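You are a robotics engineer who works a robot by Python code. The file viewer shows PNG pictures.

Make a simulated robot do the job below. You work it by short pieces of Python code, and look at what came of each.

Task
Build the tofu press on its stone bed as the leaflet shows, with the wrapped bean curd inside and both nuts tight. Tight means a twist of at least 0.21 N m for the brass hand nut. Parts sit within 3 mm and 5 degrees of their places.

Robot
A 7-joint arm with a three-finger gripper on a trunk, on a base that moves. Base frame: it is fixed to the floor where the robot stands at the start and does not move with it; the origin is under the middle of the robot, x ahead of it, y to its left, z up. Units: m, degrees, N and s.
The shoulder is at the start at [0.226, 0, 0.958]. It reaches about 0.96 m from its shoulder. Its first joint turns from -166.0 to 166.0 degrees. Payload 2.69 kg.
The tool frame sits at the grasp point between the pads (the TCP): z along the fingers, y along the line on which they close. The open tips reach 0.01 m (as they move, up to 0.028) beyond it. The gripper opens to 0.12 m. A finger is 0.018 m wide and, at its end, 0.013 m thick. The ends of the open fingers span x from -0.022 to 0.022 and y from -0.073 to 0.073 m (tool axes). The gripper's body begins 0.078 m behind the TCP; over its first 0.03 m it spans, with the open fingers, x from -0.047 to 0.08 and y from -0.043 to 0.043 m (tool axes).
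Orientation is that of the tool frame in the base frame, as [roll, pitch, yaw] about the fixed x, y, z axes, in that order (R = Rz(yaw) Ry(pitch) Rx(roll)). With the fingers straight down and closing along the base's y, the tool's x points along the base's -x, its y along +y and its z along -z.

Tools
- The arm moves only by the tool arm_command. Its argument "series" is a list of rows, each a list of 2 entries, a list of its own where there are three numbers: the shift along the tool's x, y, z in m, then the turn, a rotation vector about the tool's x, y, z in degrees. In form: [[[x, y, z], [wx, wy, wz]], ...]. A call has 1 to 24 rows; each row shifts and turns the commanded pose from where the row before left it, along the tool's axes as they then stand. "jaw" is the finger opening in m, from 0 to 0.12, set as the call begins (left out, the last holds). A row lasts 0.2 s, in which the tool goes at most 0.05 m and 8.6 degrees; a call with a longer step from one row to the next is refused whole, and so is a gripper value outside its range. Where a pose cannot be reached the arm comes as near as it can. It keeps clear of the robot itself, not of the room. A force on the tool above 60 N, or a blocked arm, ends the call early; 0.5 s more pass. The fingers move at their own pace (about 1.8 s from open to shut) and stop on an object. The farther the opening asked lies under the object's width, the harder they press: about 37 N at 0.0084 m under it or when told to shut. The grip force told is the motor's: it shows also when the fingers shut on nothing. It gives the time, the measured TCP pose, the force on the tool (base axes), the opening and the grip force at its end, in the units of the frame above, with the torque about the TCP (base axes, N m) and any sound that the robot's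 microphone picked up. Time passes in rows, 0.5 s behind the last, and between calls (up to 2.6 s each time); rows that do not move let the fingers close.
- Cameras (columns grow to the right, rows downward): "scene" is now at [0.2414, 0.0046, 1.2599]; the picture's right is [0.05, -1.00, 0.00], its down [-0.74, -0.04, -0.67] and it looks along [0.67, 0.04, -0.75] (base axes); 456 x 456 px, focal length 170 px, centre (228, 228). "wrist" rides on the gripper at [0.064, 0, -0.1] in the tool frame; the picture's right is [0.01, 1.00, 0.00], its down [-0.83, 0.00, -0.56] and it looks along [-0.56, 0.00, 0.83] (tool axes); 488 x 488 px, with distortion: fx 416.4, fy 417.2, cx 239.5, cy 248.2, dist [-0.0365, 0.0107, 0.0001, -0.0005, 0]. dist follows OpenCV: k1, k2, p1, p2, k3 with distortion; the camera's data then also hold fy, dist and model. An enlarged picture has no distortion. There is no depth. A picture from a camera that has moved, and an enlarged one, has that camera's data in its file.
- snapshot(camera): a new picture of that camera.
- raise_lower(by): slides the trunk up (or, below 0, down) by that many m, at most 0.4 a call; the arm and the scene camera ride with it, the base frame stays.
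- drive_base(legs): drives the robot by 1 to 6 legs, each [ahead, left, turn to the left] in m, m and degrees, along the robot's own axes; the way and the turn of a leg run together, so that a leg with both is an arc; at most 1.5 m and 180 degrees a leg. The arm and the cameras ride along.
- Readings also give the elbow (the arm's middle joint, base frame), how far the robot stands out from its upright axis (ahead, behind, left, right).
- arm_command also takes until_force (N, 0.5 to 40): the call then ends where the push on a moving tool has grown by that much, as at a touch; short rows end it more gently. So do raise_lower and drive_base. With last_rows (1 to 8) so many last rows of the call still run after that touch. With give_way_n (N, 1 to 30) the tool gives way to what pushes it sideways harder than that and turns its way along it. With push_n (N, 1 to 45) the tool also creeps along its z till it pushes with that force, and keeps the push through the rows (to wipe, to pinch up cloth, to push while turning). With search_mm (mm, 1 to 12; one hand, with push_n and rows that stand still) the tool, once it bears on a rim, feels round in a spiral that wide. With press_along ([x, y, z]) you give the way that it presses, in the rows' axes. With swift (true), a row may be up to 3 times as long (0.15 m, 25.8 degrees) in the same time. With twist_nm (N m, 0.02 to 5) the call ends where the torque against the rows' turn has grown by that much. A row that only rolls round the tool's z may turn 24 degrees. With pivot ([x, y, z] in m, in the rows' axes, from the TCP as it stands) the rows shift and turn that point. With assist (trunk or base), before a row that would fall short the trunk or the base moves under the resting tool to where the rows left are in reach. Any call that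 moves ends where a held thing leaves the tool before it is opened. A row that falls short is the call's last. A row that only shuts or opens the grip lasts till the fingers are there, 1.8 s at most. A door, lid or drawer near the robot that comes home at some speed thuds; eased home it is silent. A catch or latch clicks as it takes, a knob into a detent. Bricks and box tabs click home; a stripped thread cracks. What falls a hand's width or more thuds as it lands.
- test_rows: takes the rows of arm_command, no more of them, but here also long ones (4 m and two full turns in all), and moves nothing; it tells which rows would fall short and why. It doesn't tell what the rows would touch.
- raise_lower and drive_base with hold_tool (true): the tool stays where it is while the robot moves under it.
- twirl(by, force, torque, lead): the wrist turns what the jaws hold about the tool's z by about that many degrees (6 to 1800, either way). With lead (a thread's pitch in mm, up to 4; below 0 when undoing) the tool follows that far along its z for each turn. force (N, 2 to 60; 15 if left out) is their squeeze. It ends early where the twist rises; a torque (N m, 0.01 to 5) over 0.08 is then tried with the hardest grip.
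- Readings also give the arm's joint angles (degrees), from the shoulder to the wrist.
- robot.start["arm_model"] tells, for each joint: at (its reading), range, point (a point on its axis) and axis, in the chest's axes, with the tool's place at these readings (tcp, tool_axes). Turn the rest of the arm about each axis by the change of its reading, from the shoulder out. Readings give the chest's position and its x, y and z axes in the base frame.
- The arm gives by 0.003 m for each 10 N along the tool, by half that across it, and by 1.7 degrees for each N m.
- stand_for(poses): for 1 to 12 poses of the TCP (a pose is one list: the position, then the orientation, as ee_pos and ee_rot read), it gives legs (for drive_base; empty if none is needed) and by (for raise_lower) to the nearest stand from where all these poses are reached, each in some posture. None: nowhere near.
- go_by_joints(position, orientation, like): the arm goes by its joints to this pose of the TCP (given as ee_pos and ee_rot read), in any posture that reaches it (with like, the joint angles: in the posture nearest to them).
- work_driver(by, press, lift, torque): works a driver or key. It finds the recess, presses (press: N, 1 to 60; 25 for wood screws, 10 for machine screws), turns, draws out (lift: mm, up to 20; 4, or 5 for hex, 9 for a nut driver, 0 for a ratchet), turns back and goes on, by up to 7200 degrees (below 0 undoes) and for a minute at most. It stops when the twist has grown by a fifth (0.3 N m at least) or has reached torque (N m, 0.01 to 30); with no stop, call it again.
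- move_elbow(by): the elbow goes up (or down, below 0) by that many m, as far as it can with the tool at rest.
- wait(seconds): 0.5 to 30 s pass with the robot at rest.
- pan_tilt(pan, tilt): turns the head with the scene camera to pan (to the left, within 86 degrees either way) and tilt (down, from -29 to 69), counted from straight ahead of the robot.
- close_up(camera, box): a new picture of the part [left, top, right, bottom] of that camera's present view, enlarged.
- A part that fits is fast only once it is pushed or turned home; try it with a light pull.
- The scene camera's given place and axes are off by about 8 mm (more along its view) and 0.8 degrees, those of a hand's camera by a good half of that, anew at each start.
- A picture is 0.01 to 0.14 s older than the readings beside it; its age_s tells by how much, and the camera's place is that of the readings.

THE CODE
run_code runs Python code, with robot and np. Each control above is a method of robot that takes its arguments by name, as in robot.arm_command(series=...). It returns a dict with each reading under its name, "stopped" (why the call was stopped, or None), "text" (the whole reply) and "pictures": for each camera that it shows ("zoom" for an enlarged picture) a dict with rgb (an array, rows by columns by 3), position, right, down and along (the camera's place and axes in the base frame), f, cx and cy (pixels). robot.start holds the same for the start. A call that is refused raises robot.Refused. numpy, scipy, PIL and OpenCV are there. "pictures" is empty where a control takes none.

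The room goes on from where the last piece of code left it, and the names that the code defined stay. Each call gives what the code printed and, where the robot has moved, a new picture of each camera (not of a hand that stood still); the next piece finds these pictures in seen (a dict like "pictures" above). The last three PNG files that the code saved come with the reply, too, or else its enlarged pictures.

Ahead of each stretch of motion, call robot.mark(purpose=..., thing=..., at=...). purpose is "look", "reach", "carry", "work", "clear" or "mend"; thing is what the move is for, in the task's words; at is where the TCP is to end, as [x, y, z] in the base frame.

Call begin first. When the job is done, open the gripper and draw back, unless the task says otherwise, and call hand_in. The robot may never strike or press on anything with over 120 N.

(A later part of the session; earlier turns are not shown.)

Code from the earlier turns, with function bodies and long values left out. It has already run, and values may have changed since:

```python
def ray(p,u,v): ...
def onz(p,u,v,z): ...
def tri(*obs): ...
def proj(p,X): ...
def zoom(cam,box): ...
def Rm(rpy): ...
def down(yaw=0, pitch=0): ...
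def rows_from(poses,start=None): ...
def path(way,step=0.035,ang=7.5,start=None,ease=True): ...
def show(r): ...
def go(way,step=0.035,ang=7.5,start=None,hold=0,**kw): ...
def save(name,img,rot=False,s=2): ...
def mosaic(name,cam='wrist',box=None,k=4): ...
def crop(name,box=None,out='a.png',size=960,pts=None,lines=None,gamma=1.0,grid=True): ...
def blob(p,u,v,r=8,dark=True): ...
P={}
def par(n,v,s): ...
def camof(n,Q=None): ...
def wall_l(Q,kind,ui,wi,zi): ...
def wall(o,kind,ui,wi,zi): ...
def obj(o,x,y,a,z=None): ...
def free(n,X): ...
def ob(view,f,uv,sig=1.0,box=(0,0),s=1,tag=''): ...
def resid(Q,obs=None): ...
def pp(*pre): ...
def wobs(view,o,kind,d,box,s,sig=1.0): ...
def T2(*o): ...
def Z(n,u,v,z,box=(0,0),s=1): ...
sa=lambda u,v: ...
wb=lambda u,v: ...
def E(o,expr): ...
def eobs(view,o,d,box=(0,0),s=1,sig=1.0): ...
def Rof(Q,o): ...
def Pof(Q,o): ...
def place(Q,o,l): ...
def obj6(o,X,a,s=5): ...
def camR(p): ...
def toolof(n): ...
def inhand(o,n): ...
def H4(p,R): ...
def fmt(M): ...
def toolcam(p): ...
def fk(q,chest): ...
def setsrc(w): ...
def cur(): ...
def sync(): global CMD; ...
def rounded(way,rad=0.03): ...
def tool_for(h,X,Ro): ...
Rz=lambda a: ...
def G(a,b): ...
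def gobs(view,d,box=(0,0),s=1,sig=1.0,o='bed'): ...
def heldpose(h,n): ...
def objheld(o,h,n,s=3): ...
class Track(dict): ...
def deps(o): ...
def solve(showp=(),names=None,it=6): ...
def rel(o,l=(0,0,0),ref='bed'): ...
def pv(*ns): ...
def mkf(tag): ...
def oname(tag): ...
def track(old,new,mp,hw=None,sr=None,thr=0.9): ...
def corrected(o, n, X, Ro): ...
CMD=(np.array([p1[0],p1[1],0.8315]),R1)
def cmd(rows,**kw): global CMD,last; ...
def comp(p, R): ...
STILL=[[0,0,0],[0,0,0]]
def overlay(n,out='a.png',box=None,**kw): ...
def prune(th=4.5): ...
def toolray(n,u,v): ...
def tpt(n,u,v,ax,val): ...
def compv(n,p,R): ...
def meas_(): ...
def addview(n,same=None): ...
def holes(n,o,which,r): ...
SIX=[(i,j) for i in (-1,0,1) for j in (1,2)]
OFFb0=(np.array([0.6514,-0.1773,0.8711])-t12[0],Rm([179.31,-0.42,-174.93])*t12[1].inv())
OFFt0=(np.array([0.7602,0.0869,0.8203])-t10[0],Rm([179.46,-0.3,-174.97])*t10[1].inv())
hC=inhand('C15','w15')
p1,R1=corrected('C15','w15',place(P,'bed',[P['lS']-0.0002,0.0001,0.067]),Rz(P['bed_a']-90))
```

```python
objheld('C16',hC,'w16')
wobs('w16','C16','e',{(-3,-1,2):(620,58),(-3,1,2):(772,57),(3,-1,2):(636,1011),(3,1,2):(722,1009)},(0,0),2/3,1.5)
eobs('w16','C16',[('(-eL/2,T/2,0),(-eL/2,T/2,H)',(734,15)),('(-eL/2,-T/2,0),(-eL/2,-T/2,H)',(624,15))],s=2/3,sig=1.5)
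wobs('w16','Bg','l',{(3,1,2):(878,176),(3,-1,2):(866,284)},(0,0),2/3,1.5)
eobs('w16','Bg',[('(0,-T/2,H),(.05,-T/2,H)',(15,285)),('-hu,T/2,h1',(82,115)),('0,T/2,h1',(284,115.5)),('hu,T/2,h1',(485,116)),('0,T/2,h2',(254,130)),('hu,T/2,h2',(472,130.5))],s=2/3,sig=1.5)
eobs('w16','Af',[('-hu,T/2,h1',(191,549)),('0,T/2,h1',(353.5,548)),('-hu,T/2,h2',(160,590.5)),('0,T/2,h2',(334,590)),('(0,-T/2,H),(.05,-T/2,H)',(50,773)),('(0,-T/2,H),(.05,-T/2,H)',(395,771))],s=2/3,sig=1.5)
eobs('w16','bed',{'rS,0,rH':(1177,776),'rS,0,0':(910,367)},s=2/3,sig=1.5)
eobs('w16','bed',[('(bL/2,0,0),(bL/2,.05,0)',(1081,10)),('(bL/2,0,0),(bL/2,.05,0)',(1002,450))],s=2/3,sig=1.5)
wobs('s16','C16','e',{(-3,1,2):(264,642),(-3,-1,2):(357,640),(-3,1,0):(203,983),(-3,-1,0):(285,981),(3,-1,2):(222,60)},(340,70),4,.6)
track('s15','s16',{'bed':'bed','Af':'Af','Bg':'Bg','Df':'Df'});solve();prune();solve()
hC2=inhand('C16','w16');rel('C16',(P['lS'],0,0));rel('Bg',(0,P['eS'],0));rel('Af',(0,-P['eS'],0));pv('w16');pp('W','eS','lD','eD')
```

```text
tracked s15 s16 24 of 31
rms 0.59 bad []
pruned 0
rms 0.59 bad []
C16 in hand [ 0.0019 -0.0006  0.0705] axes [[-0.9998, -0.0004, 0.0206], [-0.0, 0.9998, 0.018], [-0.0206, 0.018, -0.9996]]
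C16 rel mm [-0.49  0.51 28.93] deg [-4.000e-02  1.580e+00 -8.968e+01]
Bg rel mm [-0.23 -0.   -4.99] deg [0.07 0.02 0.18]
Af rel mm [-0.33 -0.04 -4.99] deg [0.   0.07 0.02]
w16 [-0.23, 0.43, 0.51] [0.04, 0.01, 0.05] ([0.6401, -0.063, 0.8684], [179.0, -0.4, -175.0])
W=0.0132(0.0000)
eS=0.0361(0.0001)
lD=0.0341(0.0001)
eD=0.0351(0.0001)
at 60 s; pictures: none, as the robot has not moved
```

```python
p1,R1=corrected('C16','w16',place(P,'bed',[P['lS']-0.0002,0.00015,0.0295]),Rz(P['bed_a']-90+0.05))
print(p1-CMD[0])
r=go([(p1,R1,0.0008),(p1-[0,0,0.005],R1,0.0015),(p1-[0,0,0.027],R1,0.005),(p1-[0,0,0.0356],R1,0.002)],until_force=7,hold=1)
mosaic('s17','scene',[190,190,310,270],6);addview('s17');crop('s17',gamma=.7,size=1440)
```

```text
[-1.59694688e-03  8.57996809e-05  6.18553841e-04]
t 63.5 pos [0.6407, -0.0622, 0.8335] rot [178.8, 1.3, -175.1] F [0.3, 0.4, 2.3] T [-0.03, 0.11, -0.04] gap 0.012 grip 36.9 stop None
   q [69.9, 99.2, -78.0, 118.6, -76.2, 94.2, -134.5] elbow [0.3795, -0.32, 1.0224] chest [0.1254, 0.0006, 0.9584]
   + joints allow a turn about the tool's z of [170.0, -40.0]
   cmd ([0.6415, -0.0617, 0.8327], [178.4, 0.88, -174.99])
a.png box [0, 0, 720, 480] scale 2.0
at 64 s; pictures: scene, wrist, a.png
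```

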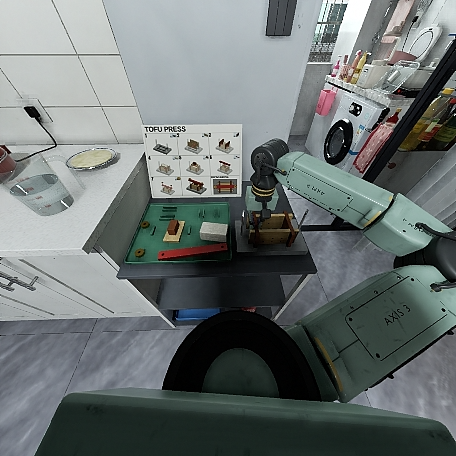

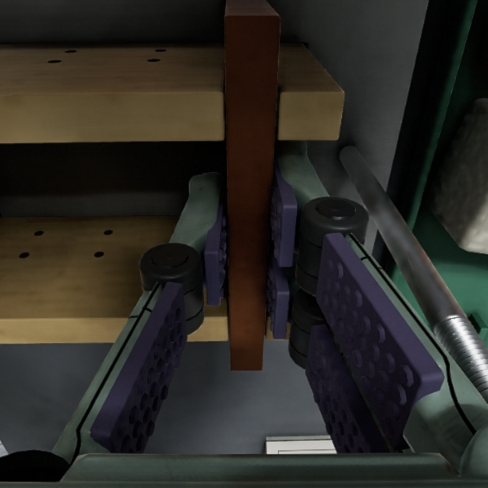

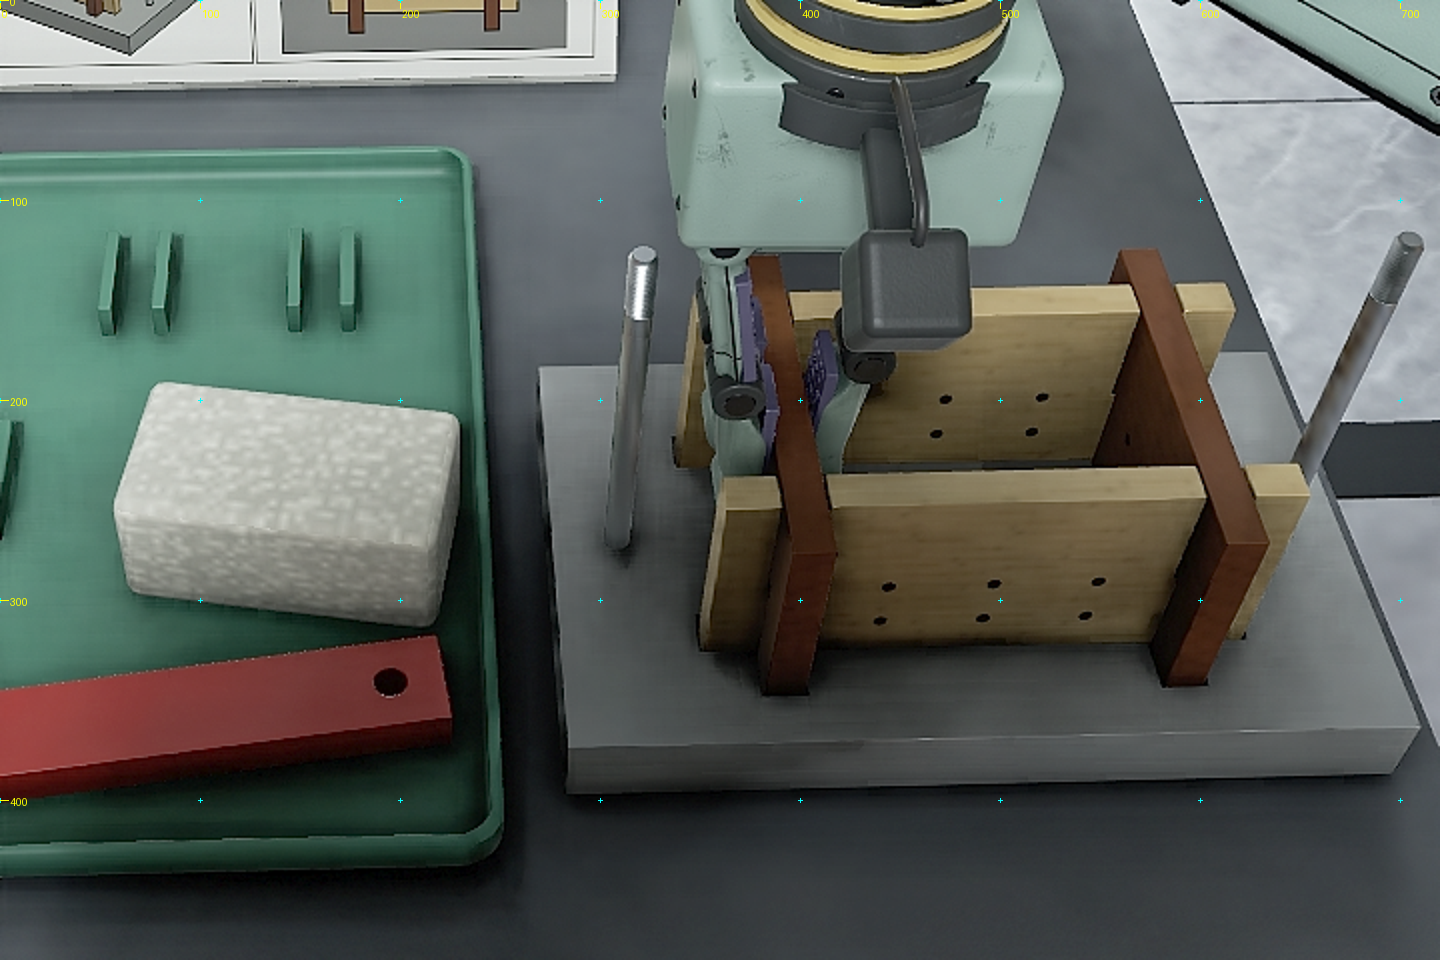

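```python
crop('s17',[40,170,250,330],'a.png',size=1050);crop('wz2',[165,115,395,275],'b.png',size=920);crop('w1',[0,0,560,520],'c.png',size=1120)
```

```text
a.png box [40, 170, 250, 330] scale 5.0
b.png box [165, 115, 395, 275] scale 4.0
c.png box [0, 0, 560, 520] scale 2.0
at 64 s; pictures: a.png, b.png, c.png
```

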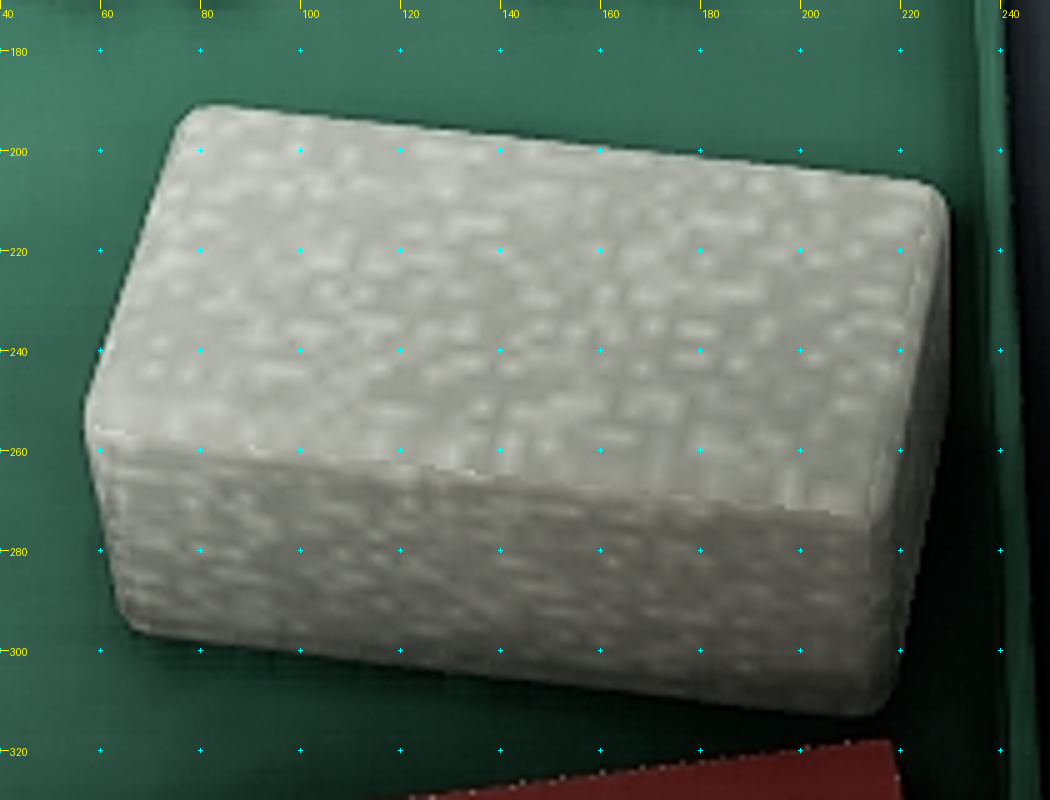

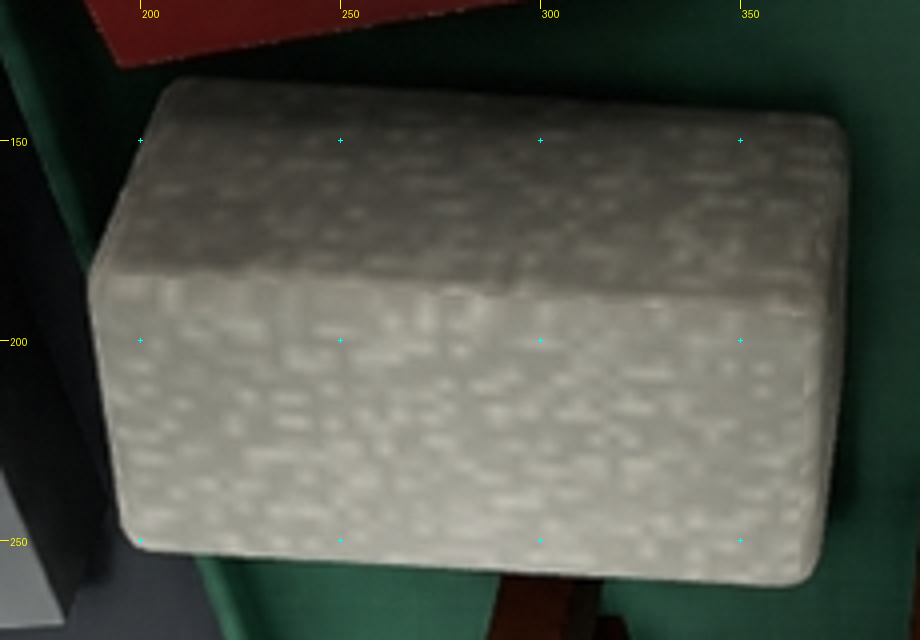

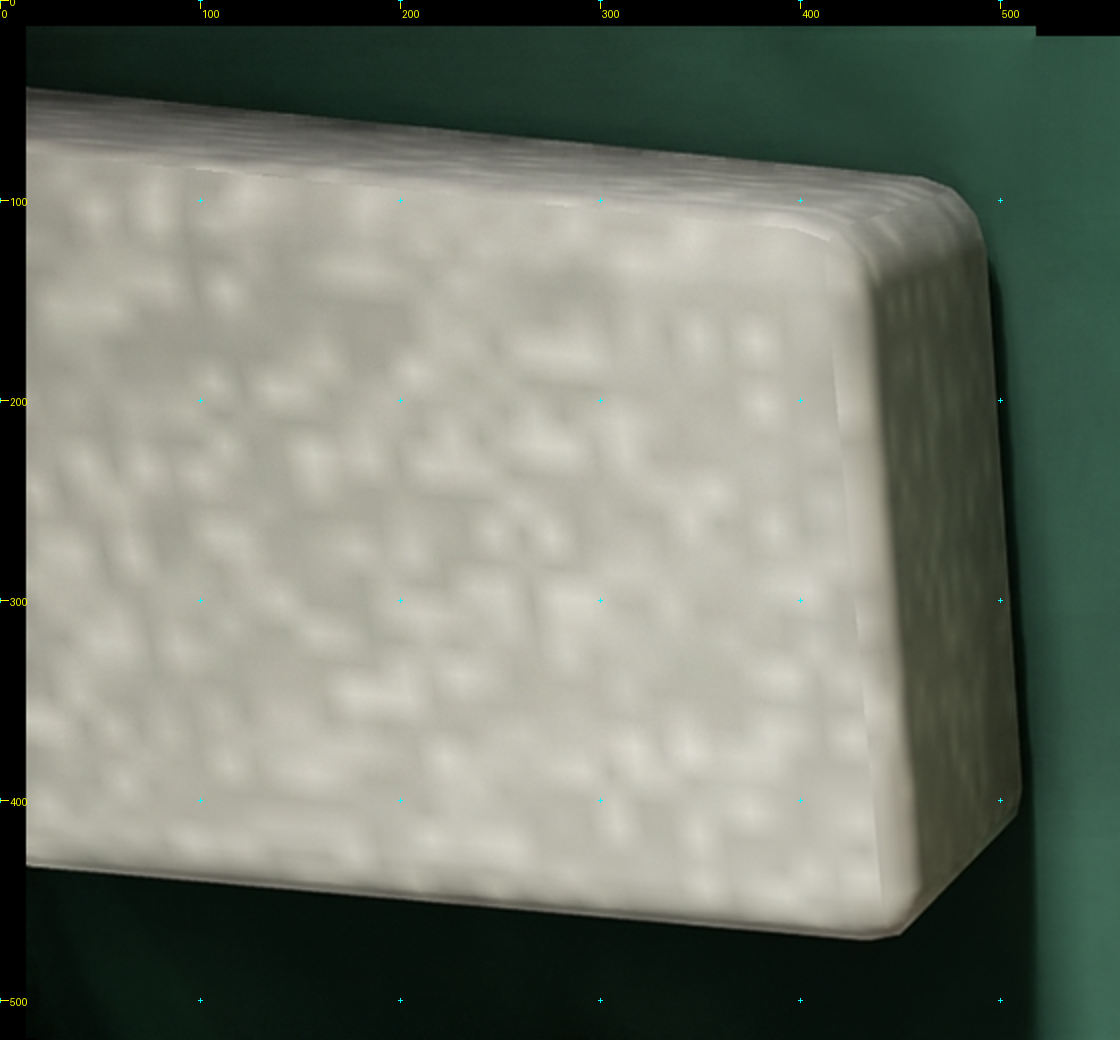

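```python
def sil(view,o,dims,code,rad=0.0,z0='0'):
    cd=compile(dims,'d','eval');cz=compile(z0,'z','eval');sg=np.array([{'+':1,'-':-1,'0':0}[c] for c in code],float);ax=code.index('0');cp=camof(view)['position']
    def f(Q):
        h=np.array(eval(cd,{},Q))/2;rr=Q[rad] if isinstance(rad,str) else rad
        c=sg*(h-rr)+[0,0,h[2]+eval(cz,{},Q)];e=np.zeros(3);e[ax]=h[ax]*0.5;R=Rof(Q,o);X=place(Q,o,c);d=R@e
        n=np.cross(d,X-cp);n/=np.linalg.norm(n)
        if n@(R@sg)<0: n=-n
        return np.array([X+n*rr-d,X+n*rr+d])
    return f
def sobs(view,o,dims,L,box=(0,0),s=1,sig=1.0,rad=0.0,z0='0'):
    for code,*uvs in L:
        for uv in uvs: ob(view,sil(view,o,dims,code,rad,z0),uv,sig,box,s,o+':(0,0,0),(0,0,1)#'+code)
obj('curd',0.645,0.08,80)
for n,v in dict(cL=.098,cW=.054,cH=.048).items(): par(n,v,0.02)
par('cR',0.004,0.001)
CD='cL,cW,cH'
sobs('s17','curd',CD,[('0-+',(250,108),(900,178)),('+0+',(165,150),(95,370)),('++0',(92,465),(113,580)),('0+-',(200,639),(800,711)),('-0-',(940,410),(900,650))],(40,170),5,.6,'cR')
sobs('wz2','curd',CD,[('0-+',(200,554),(750,584)),('-0+',(93,320),(116,490)),('-+0',(150,122),(102,235)),('0+-',(250,80),(780,113)),('+-0',(838,420),(826,515)),('+0-',(849,200))],(165,115),4,.6,'cR')
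sobs('w1','curd',CD,[('0-+',(30,866),(800,935)),('0+-',(30,87),(880,173)),('+0-',(990,300),(1018,740)),('+-0',(960,872))],(0,0),2,1.2,'cR')
sobs('w15','curd',CD,[('0-+',(1150,505),(1330,534)),('0+-',(1200,202),(1330,227)),('--0',(1082,462)),('-0-',(1100,290))],(0,0),2/3,2,'cR')
track('s15','s17',{'bed':'bed','Af':'Af','Bg':'Bg','Df':'Df'});solve(['curd_','cL','cW','cH','cR','tray_z'])
crop('s4',[240,610,420,790],'a.png',size=900);crop('w1',[900,0,1300,620],'b.png',size=1240);crop('s4',[60,740,680,900],'c.png',size=1550)
```

```text
tracked s15 s17 20 of 31
rms 0.59 bad [('wz2', 'bed:rS,0,0', [1.5, -3.4])]
curd_x=0.6414(0.0003)  curd_y=0.0823(0.0003)  curd_a=84.9111(0.1334)
cL=0.0978(0.0003)
cW=0.0548(0.0003)
cH=0.0443(0.0004)
cR=0.0048(0.0005)
tray_z=0.7502(0.0021)
a.png box [240, 610, 420, 790] scale 5.0
b.png box [900, 0, 1300, 620] scale 2.0
c.png box [60, 740, 680, 900] scale 2.5
at 64 s; pictures: a.png, b.png, c.png
```

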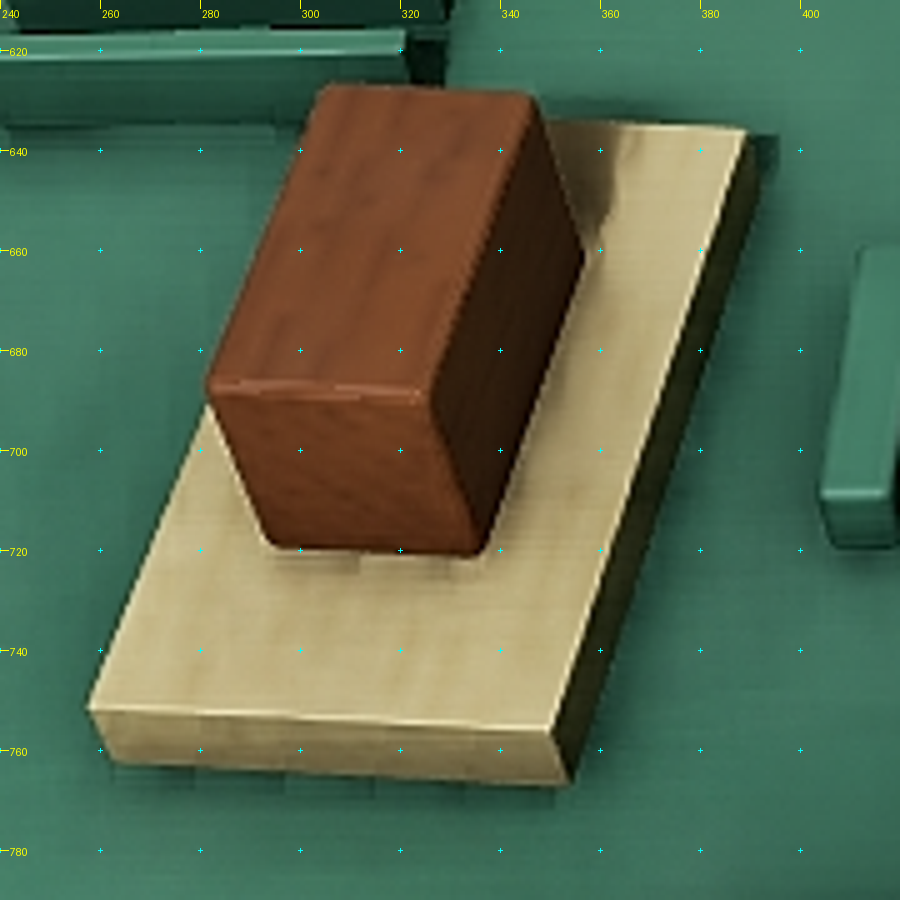

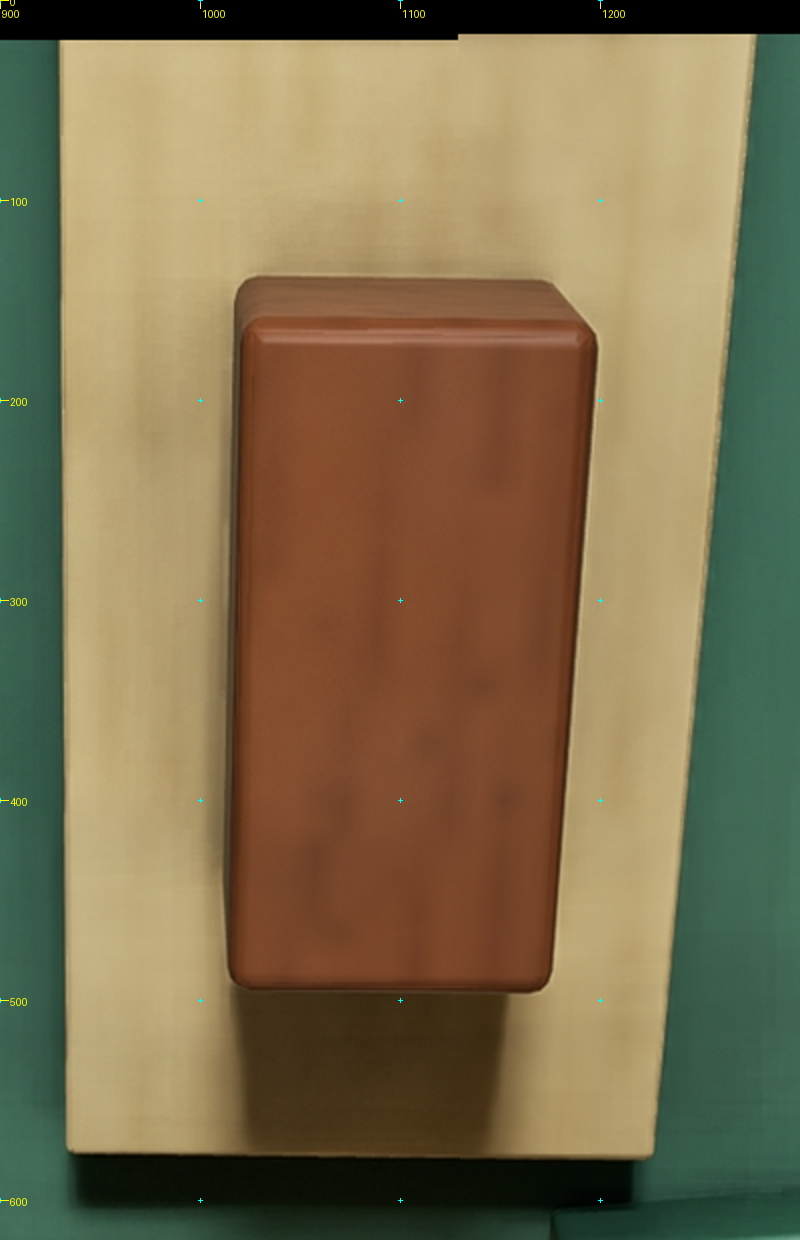

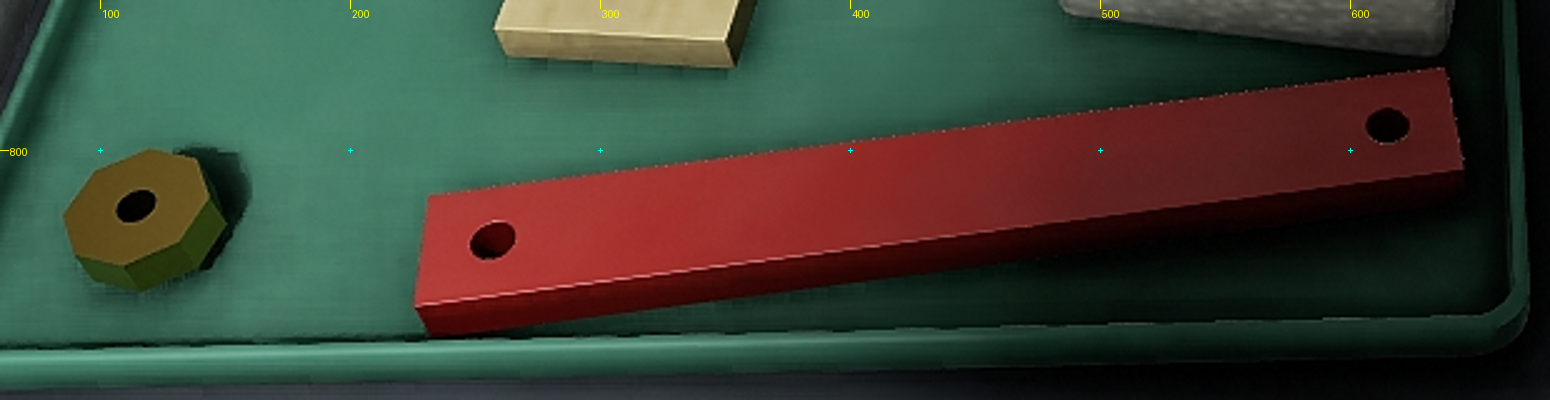

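```python
robot.mark(purpose='clear',thing='second end wall',at=(CMD[0]+[0,0,0.095]).tolist())
r=cmd([STILL]*2,jaw=0.025)
p0,R0=CMD
r=go([([p0[0],p0[1],0.935],R0)],step=0.03)
tg=np.array([P['curd_x'],P['curd_y'],0.804]);RD=OFFt0[1]*down(P['curd_a']-90);tc=tg+OFFt0[0]
robot.mark(purpose='reach',thing='wrapped bean curd',at=tg.tolist())
r=go(rounded([([tc[0],tc[1],0.935],RD,0.028),(tc+[0,0,0.025],RD,0.022)],[0.03]),jaw=0.118)
mosaic('w18');addview('w18');mosaic('s18','scene',[175,185,300,265],6);addview('s18')
crop('w18',gamma=.8,size=1344);crop('s18',out='b.png',gamma=.7,size=1500)
```

```text
t 64.5 pos [0.6403, -0.0621, 0.8332] rot [178.8, 1.3, -175.1] F [1.0, -0.2, 0.1] T [-0.03, 0.01, 0.0] gap 0.0243 grip 0.0 stop None
   q [69.9, 99.2, -78.1, 118.6, -76.3, 94.1, -134.5] elbow [0.3795, -0.32, 1.0224] chest [0.1255, 0.0006, 0.9583]
   + mean force [0.14, 0.11, 0.47]
   + joints allow a turn about the tool's z of [170.0, -40.0]
   cmd ([0.6415, -0.0617, 0.8327], [178.4, 0.88, -174.99])
t 65.9 pos [0.6389, -0.063, 0.9361] rot [178.8, 1.3, -175.1] F [0.5, -0.2, 0.2] T [0.01, 0.0, -0.01] gap 0.0243 grip 0.1 stop None
   q [68.6, 106.1, -67.7, 111.2, -66.3, 102.1, -136.2] elbow [0.3791, -0.3068, 1.071] chest [0.1255, 0.0006, 0.9583]
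   + joints allow a turn about the tool's z of [70.0, -40.0]
   cmd ([0.6415, -0.0617, 0.935], [178.4, 0.88, -174.99])
t 68.5 pos [0.642, 0.0838, 0.8279] rot [180.0, 0.0, 175.4] F [0.1, 0.2, -0.9] T [0.01, 0.02, -0.01] gap 0.1176 grip 0.0 stop None
   q [49.4, 107.2, -84.1, 116.9, -72.0, 87.2, -107.3] elbow [0.4756, -0.2372, 1.0699] chest [0.1255, 0.0006, 0.9584]
   + joints allow a turn about the tool's z of [280.0, -70.0]
   cmd ([0.6438, 0.0839, 0.8271], [179.45, -0.39, 175.42])
a.png box [0, 0, 2016, 2016] scale 0.6667
b.png box [0, 0, 750, 480] scale 2.0
at 69 s; pictures: scene, wrist, a.png, b.png
```

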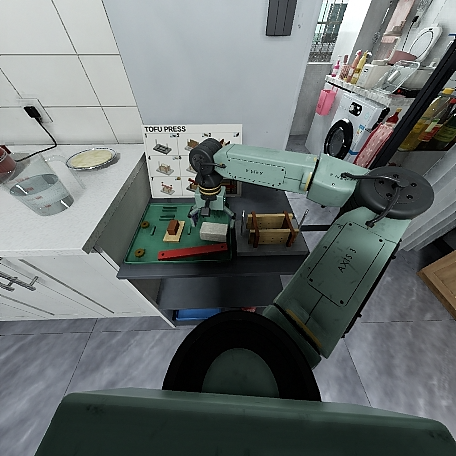

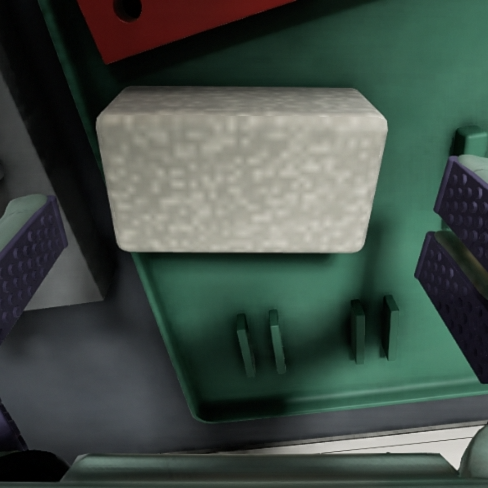

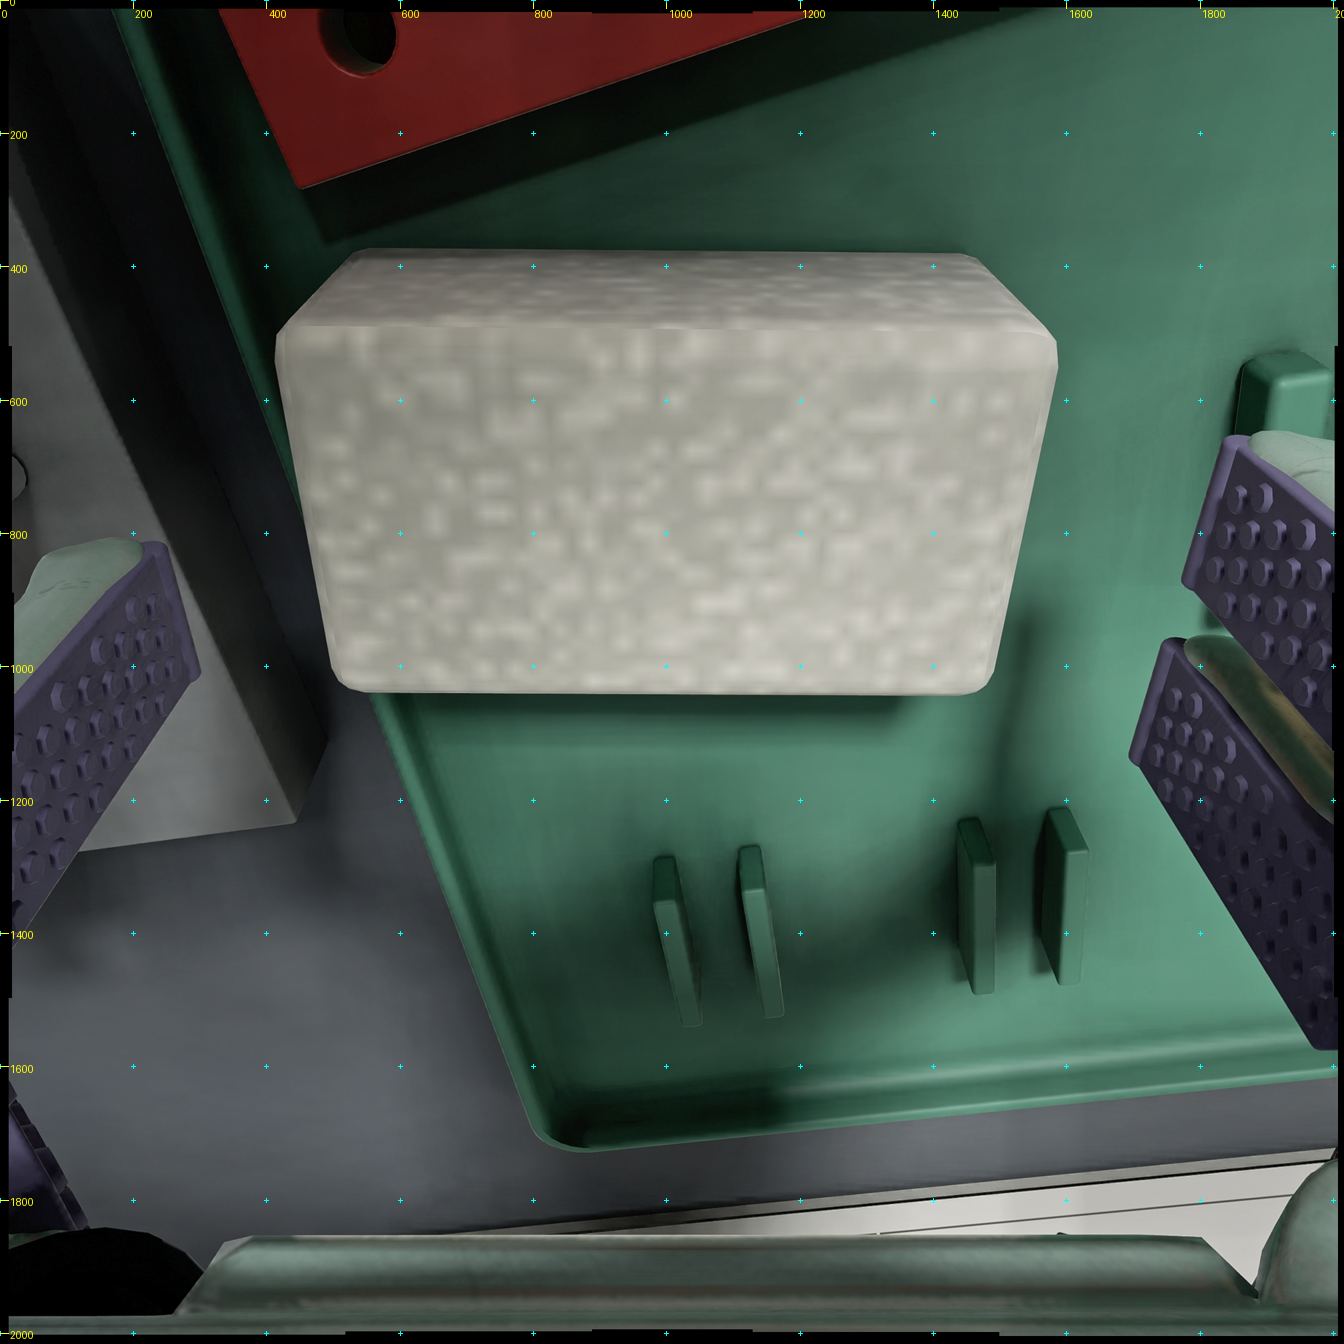

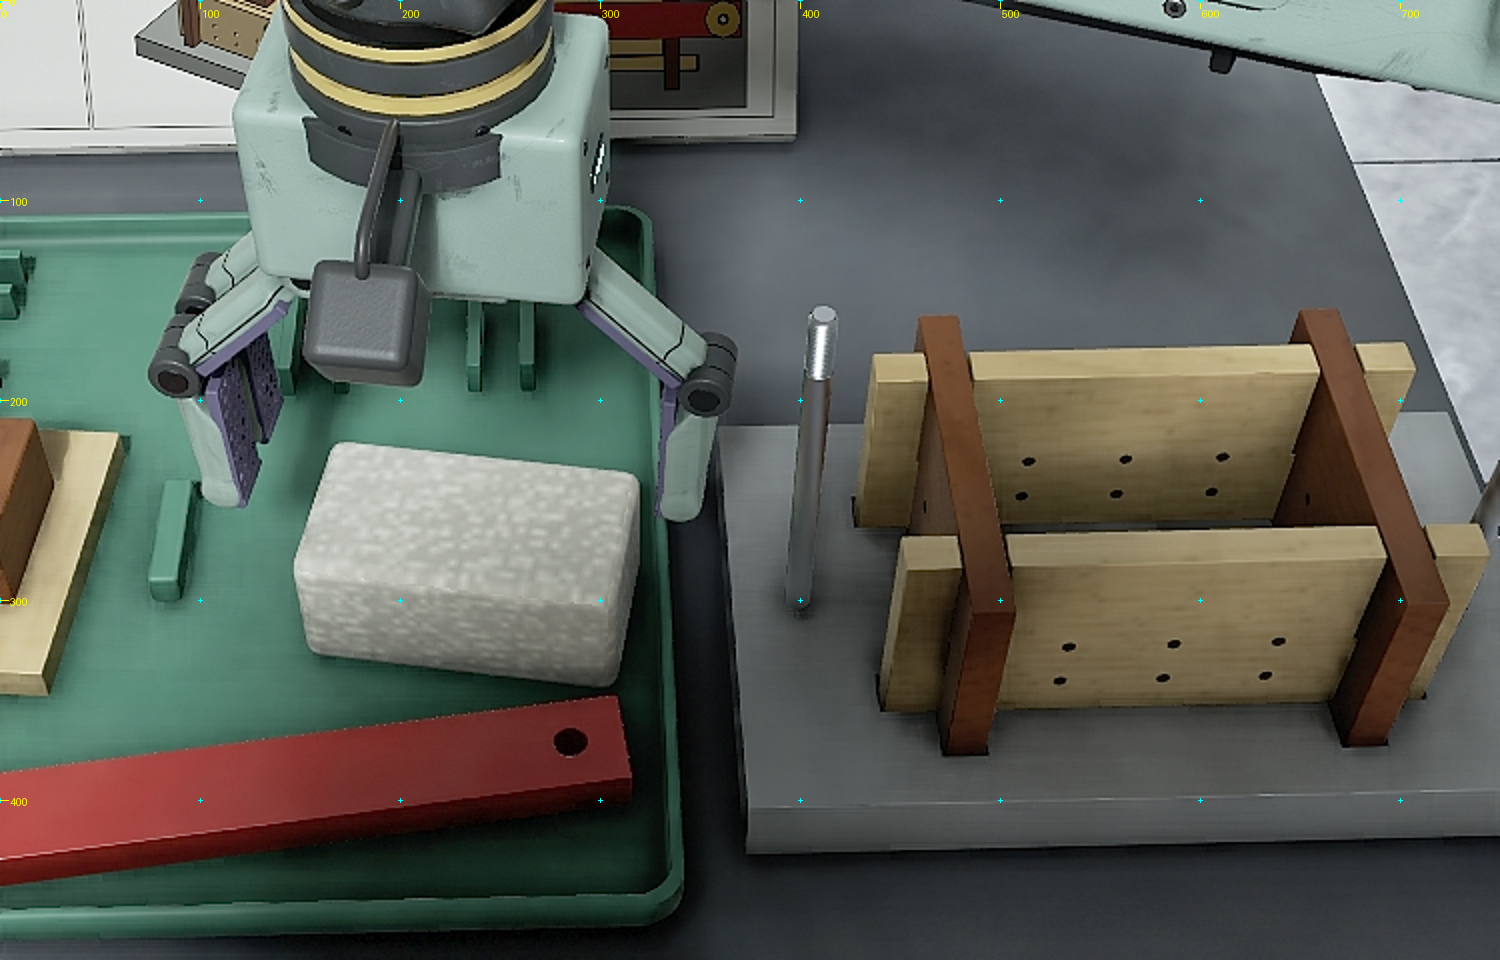

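```python
sobs('w18','curd',CD,[('0-+',(400,692),(930,695)),('-0+',(283,400),(326,640)),('+0+',(1051,400),(1000,645)),('0+-',(400,248),(930,253)),('-+0',(320,286)),('++0',(1010,291))],(0,0),2/3,1.5,'cR')
gobs('w18',{'+3-3':(296,823)},s=2/3,sig=1.5)
obj6('Cf',place(P,'bed',[P['lS'],0,-0.005]),P['bed_a']-90,0.3);par('Cf_z',P['bed_z']-0.005,0.0003)
wobs('s18','Cf','e',{(-3,1,2):(972,614),(-3,-1,2):(1017,613),(3,1,2):(920,317),(3,-1,2):(959,316)},(0,0),2,.6)
track('s15','s18',{'bed':'bed','Af':'Af','Bg':'Bg','Df':'Df'});solve(['curd_','cL','cW','cH','cR','tray_z']);pv('w18');rel('Cf',(P['lS'],0,0))
print('tips',tpt('w18',166*1.5,545*1.5,1,-0.0588),tpt('w18',201*1.5,674*1.5,1,-0.0588),tpt('w18',1224*1.5,438*1.5,1,0.0588),tpt('w18',1128*1.5,758*1.5,1,0.0588))
```

```text
tracked s15 s18 21 of 31
rms 0.59 bad [('wz2', 'bed:rS,0,0', [1.5, -3.3])]
curd_x=0.6413(0.0003)  curd_y=0.0823(0.0003)  curd_a=84.8576(0.1078)
cL=0.0978(0.0002)
cW=0.0548(0.0002)
cH=0.0442(0.0003)
cR=0.0047(0.0004)
tray_z=0.7502(0.0016)
w18 [-0.13, 0.26, -0.24] [0.02, -0.01, 0.01] ([0.6412, 0.0836, 0.8281], [179.95, -0.03, 175.27])
Cf rel mm [-0.13  0.06 -4.94] deg [-1.000e-02  1.000e-02 -9.017e+01]
tips [ 0.0079 -0.0588  0.0152] [-0.0098 -0.0588  0.0151] [0.0212 0.0588 0.0147] [-0.0225  0.0588  0.0147]
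at 69 s; pictures: none, as the robot has not moved
```

```python
tg=np.array([P['curd_x']-0.0007,P['curd_y'],0.8058])
r=go([compv('w18',tg,down(P['curd_a']-90))],step=0.012)
r=cmd([STILL]*2,jaw=0.0950)
mosaic('w19');addview('w19');mosaic('s19','scene',[175,190,251,266],6);addview('s19')
crop('w19',gamma=.8,size=1344);crop('s19',out='b.png',gamma=.8,size=912)
```

```text
t 69.6 pos [0.6416, 0.0821, 0.805] rot [179.9, 0.1, 174.9] F [0.2, 0.0, -0.2] T [0.04, 0.01, 0.02] gap 0.1176 grip 0.0 stop None
   q [49.4, 105.8, -86.6, 117.9, -74.4, 85.4, -106.4] elbow [0.4777, -0.2417, 1.0595] chest [0.1255, 0.0006, 0.9584]
   + joints allow a turn about the tool's z of [280.0, -60.0]
   cmd ([0.6433, 0.0827, 0.8048], [179.5, -0.36, 175.01])
t 70.5 pos [0.6415, 0.0821, 0.805] rot [179.9, 0.1, 174.9] F [-0.4, -0.1, 1.2] T [-0.01, 0.0, -0.01] gap 0.0978 grip 12.1 stop None
   q [49.4, 105.8, -86.6, 118.0, -74.4, 85.4, -106.4] elbow [0.4777, -0.2417, 1.0595] chest [0.1255, 0.0006, 0.9584]
   + mean force [-0.26, -0.06, 0.24]
   + joints allow a turn about the tool's z of [280.0, -60.0]
   cmd ([0.6433, 0.0827, 0.8048], [179.5, -0.36, 175.01])
a.png box [0, 0, 2016, 2016] scale 0.6667
b.png box [0, 0, 456, 456] scale 2.0
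at 71 s; pictures: scene, wrist, a.png, b.png
```

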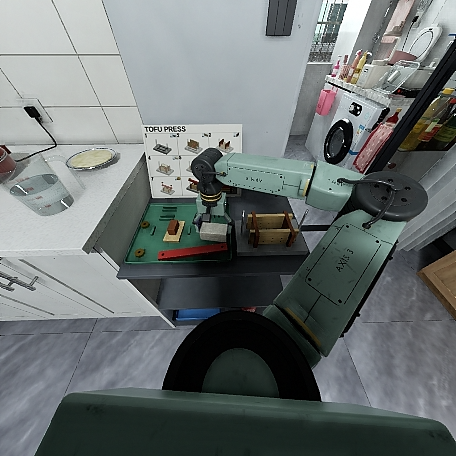

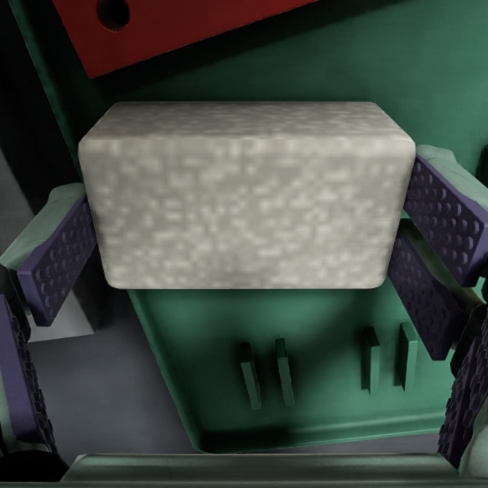

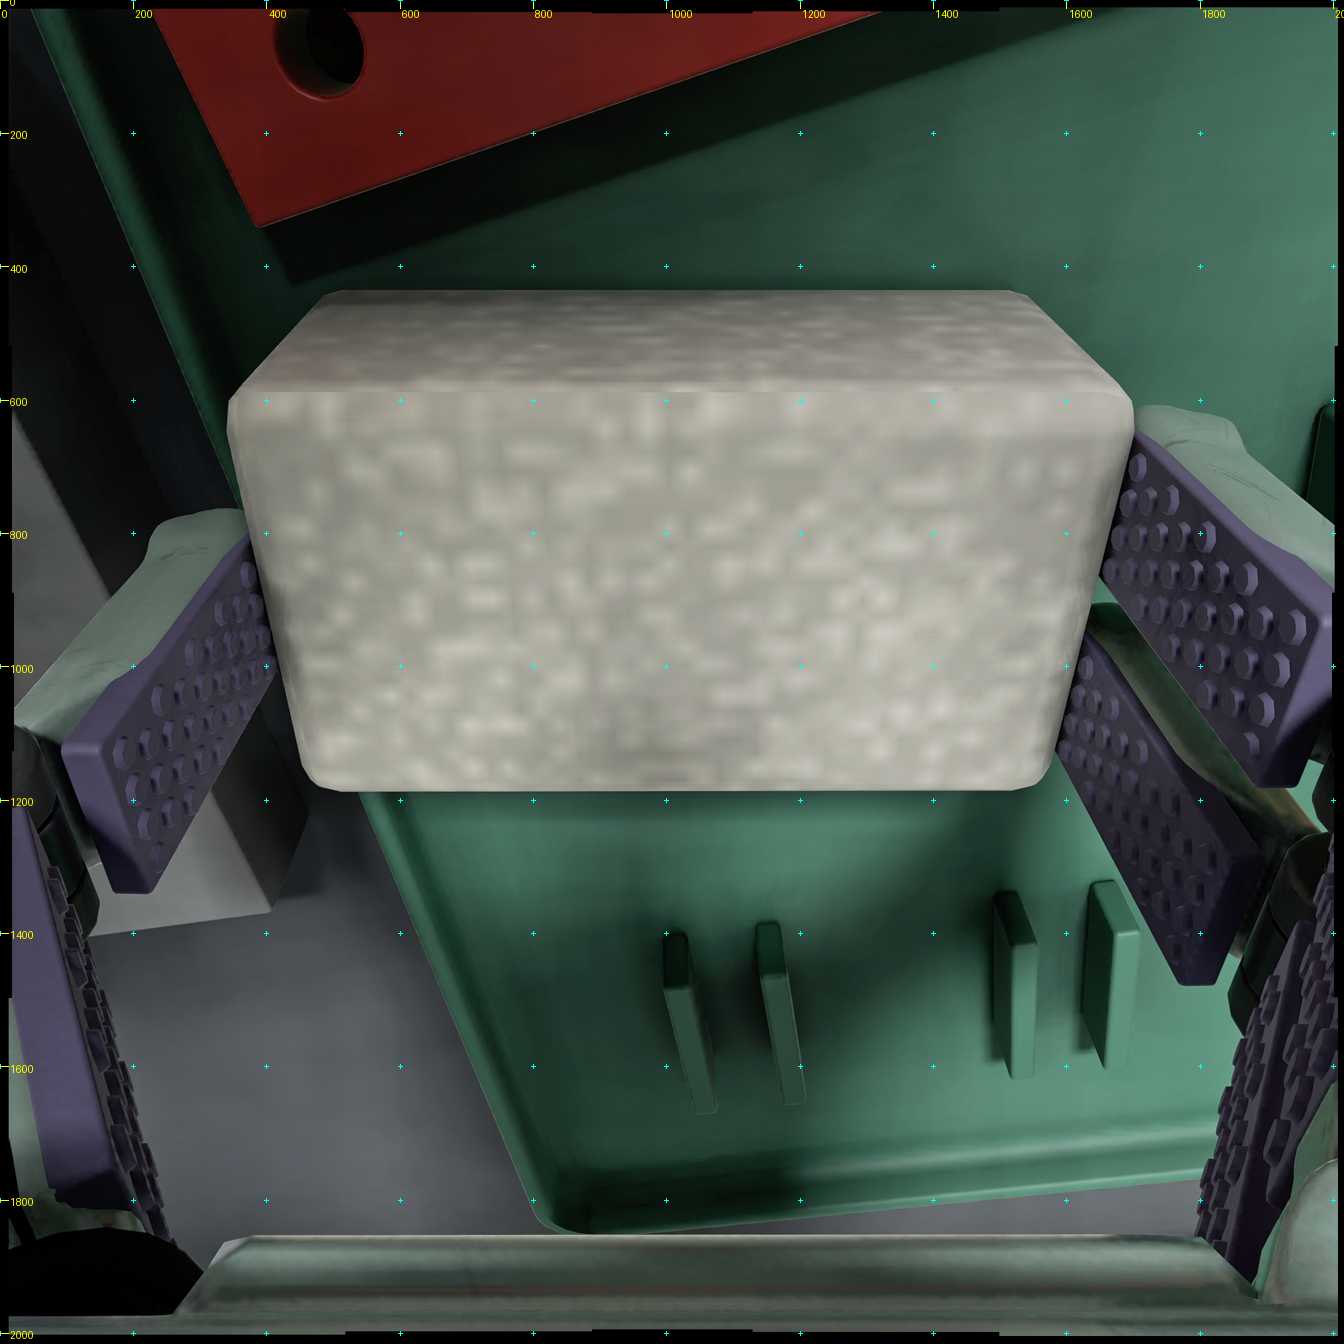

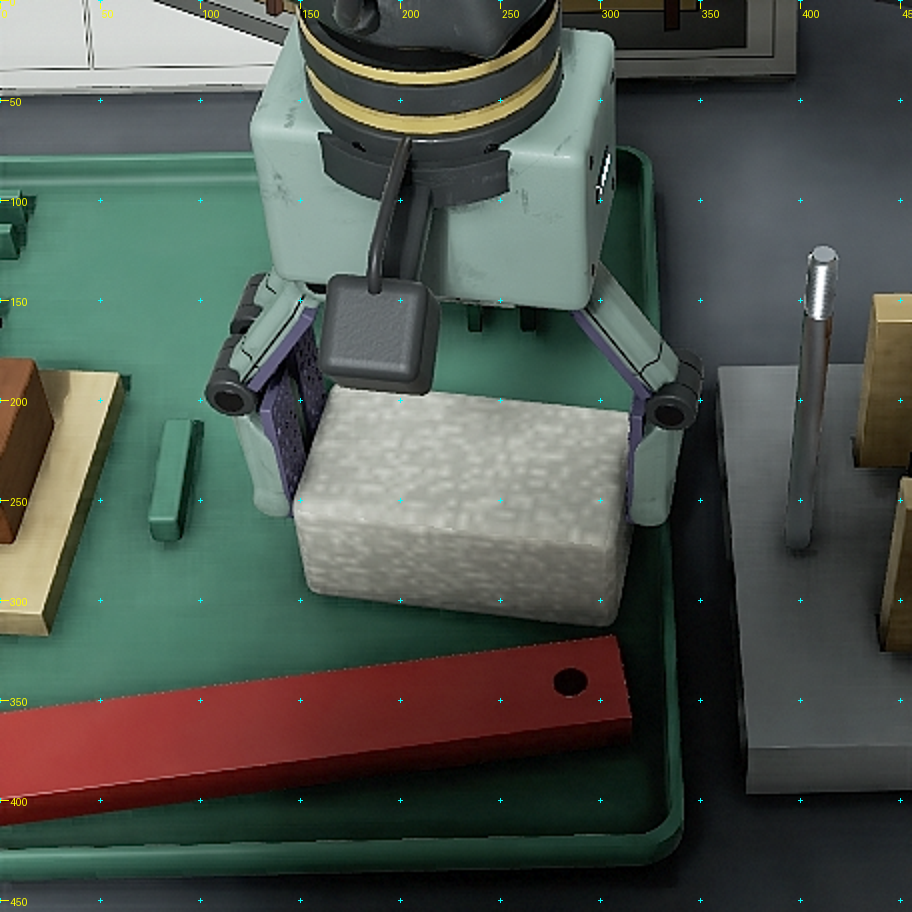

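```python
obj6('curd19',Pof(P,'curd'),P['curd_a'],0.3);par('curd19_z',P['tray_z'],0.0005)
L19=[('0-+',(400,791),(980,790)),('-0+',(238,480),(297,735)),('+0+',(1124,480),(1059,735)),('0+-',(380,290),(980,290)),('-+0',(275,349)),('++0',(1080,346))]
sobs('w19','curd19',CD,L19,(0,0),2/3,1.5,'cR');gobs('w19',{'+3-3':(270,912)},s=2/3,sig=1.5)
solve();hK=inhand('curd19','w19')
pt,Rt=tool_for(hK,place(P,'bed',[-0.0002,0,0.064+0.007]),Rz(P['bed_a']))
robot.mark(purpose='carry',thing='wrapped bean curd',at=(pt-[0,0,0.038]).tolist())
OFFb0=(np.array([0.0033,0.0008,-0.0012]),OFFb0[1])
pt=pt+OFFb0[0];Rt=OFFb0[1]*Rt;p0,R0=CMD
way=rounded([([p0[0],p0[1],0.83],R0,0.012),([p0[0],p0[1],0.972],R0,0.03),([pt[0],pt[1],0.972],Rt,0.032),(pt,Rt,0.02)],[0.005,0.028,0.028])
r=go(way,hold=2)
mosaic('w20');addview('w20');mosaic('s20','scene',[233,190,309,266],6);addview('s20')
crop('w20',gamma=.7,size=1344);crop('s20',out='b.png',gamma=.8,size=1368)
```

```text
rms 0.59 bad [('wz2', 'bed:rS,0,0', [1.5, -3.3])]
curd19 in hand [-0.0002  0.0002  0.0554] axes [[0.001, 1.0, 0.0019], [1.0, -0.001, -0.0032], [-0.0032, 0.0019, -1.0]]
t 74.6 pos [0.6433, -0.1198, 0.8953] rot [-179.8, 0.2, -175.4] F [0.2, 0.0, -1.4] T [-0.01, 0.04, 0.0] gap 0.0978 grip 11.7 stop None
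   q [74.3, 104.7, -73.6, 111.0, -70.4, 99.5, -144.1] elbow [0.3524, -0.3262, 1.0604] chest [0.1256, 0.0006, 0.9585]
   + mean force [0.17, 0.41, -3.05]
   + joints allow a turn about the tool's z of [80.0, -30.0]
   cmd ([0.6458, -0.1196, 0.8942], [179.7, -0.37, -174.9])
a.png box [0, 0, 2016, 2016] scale 0.6667
b.png box [0, 0, 456, 456] scale 3.0
at 75 s; pictures: scene, wrist, a.png, b.png
```

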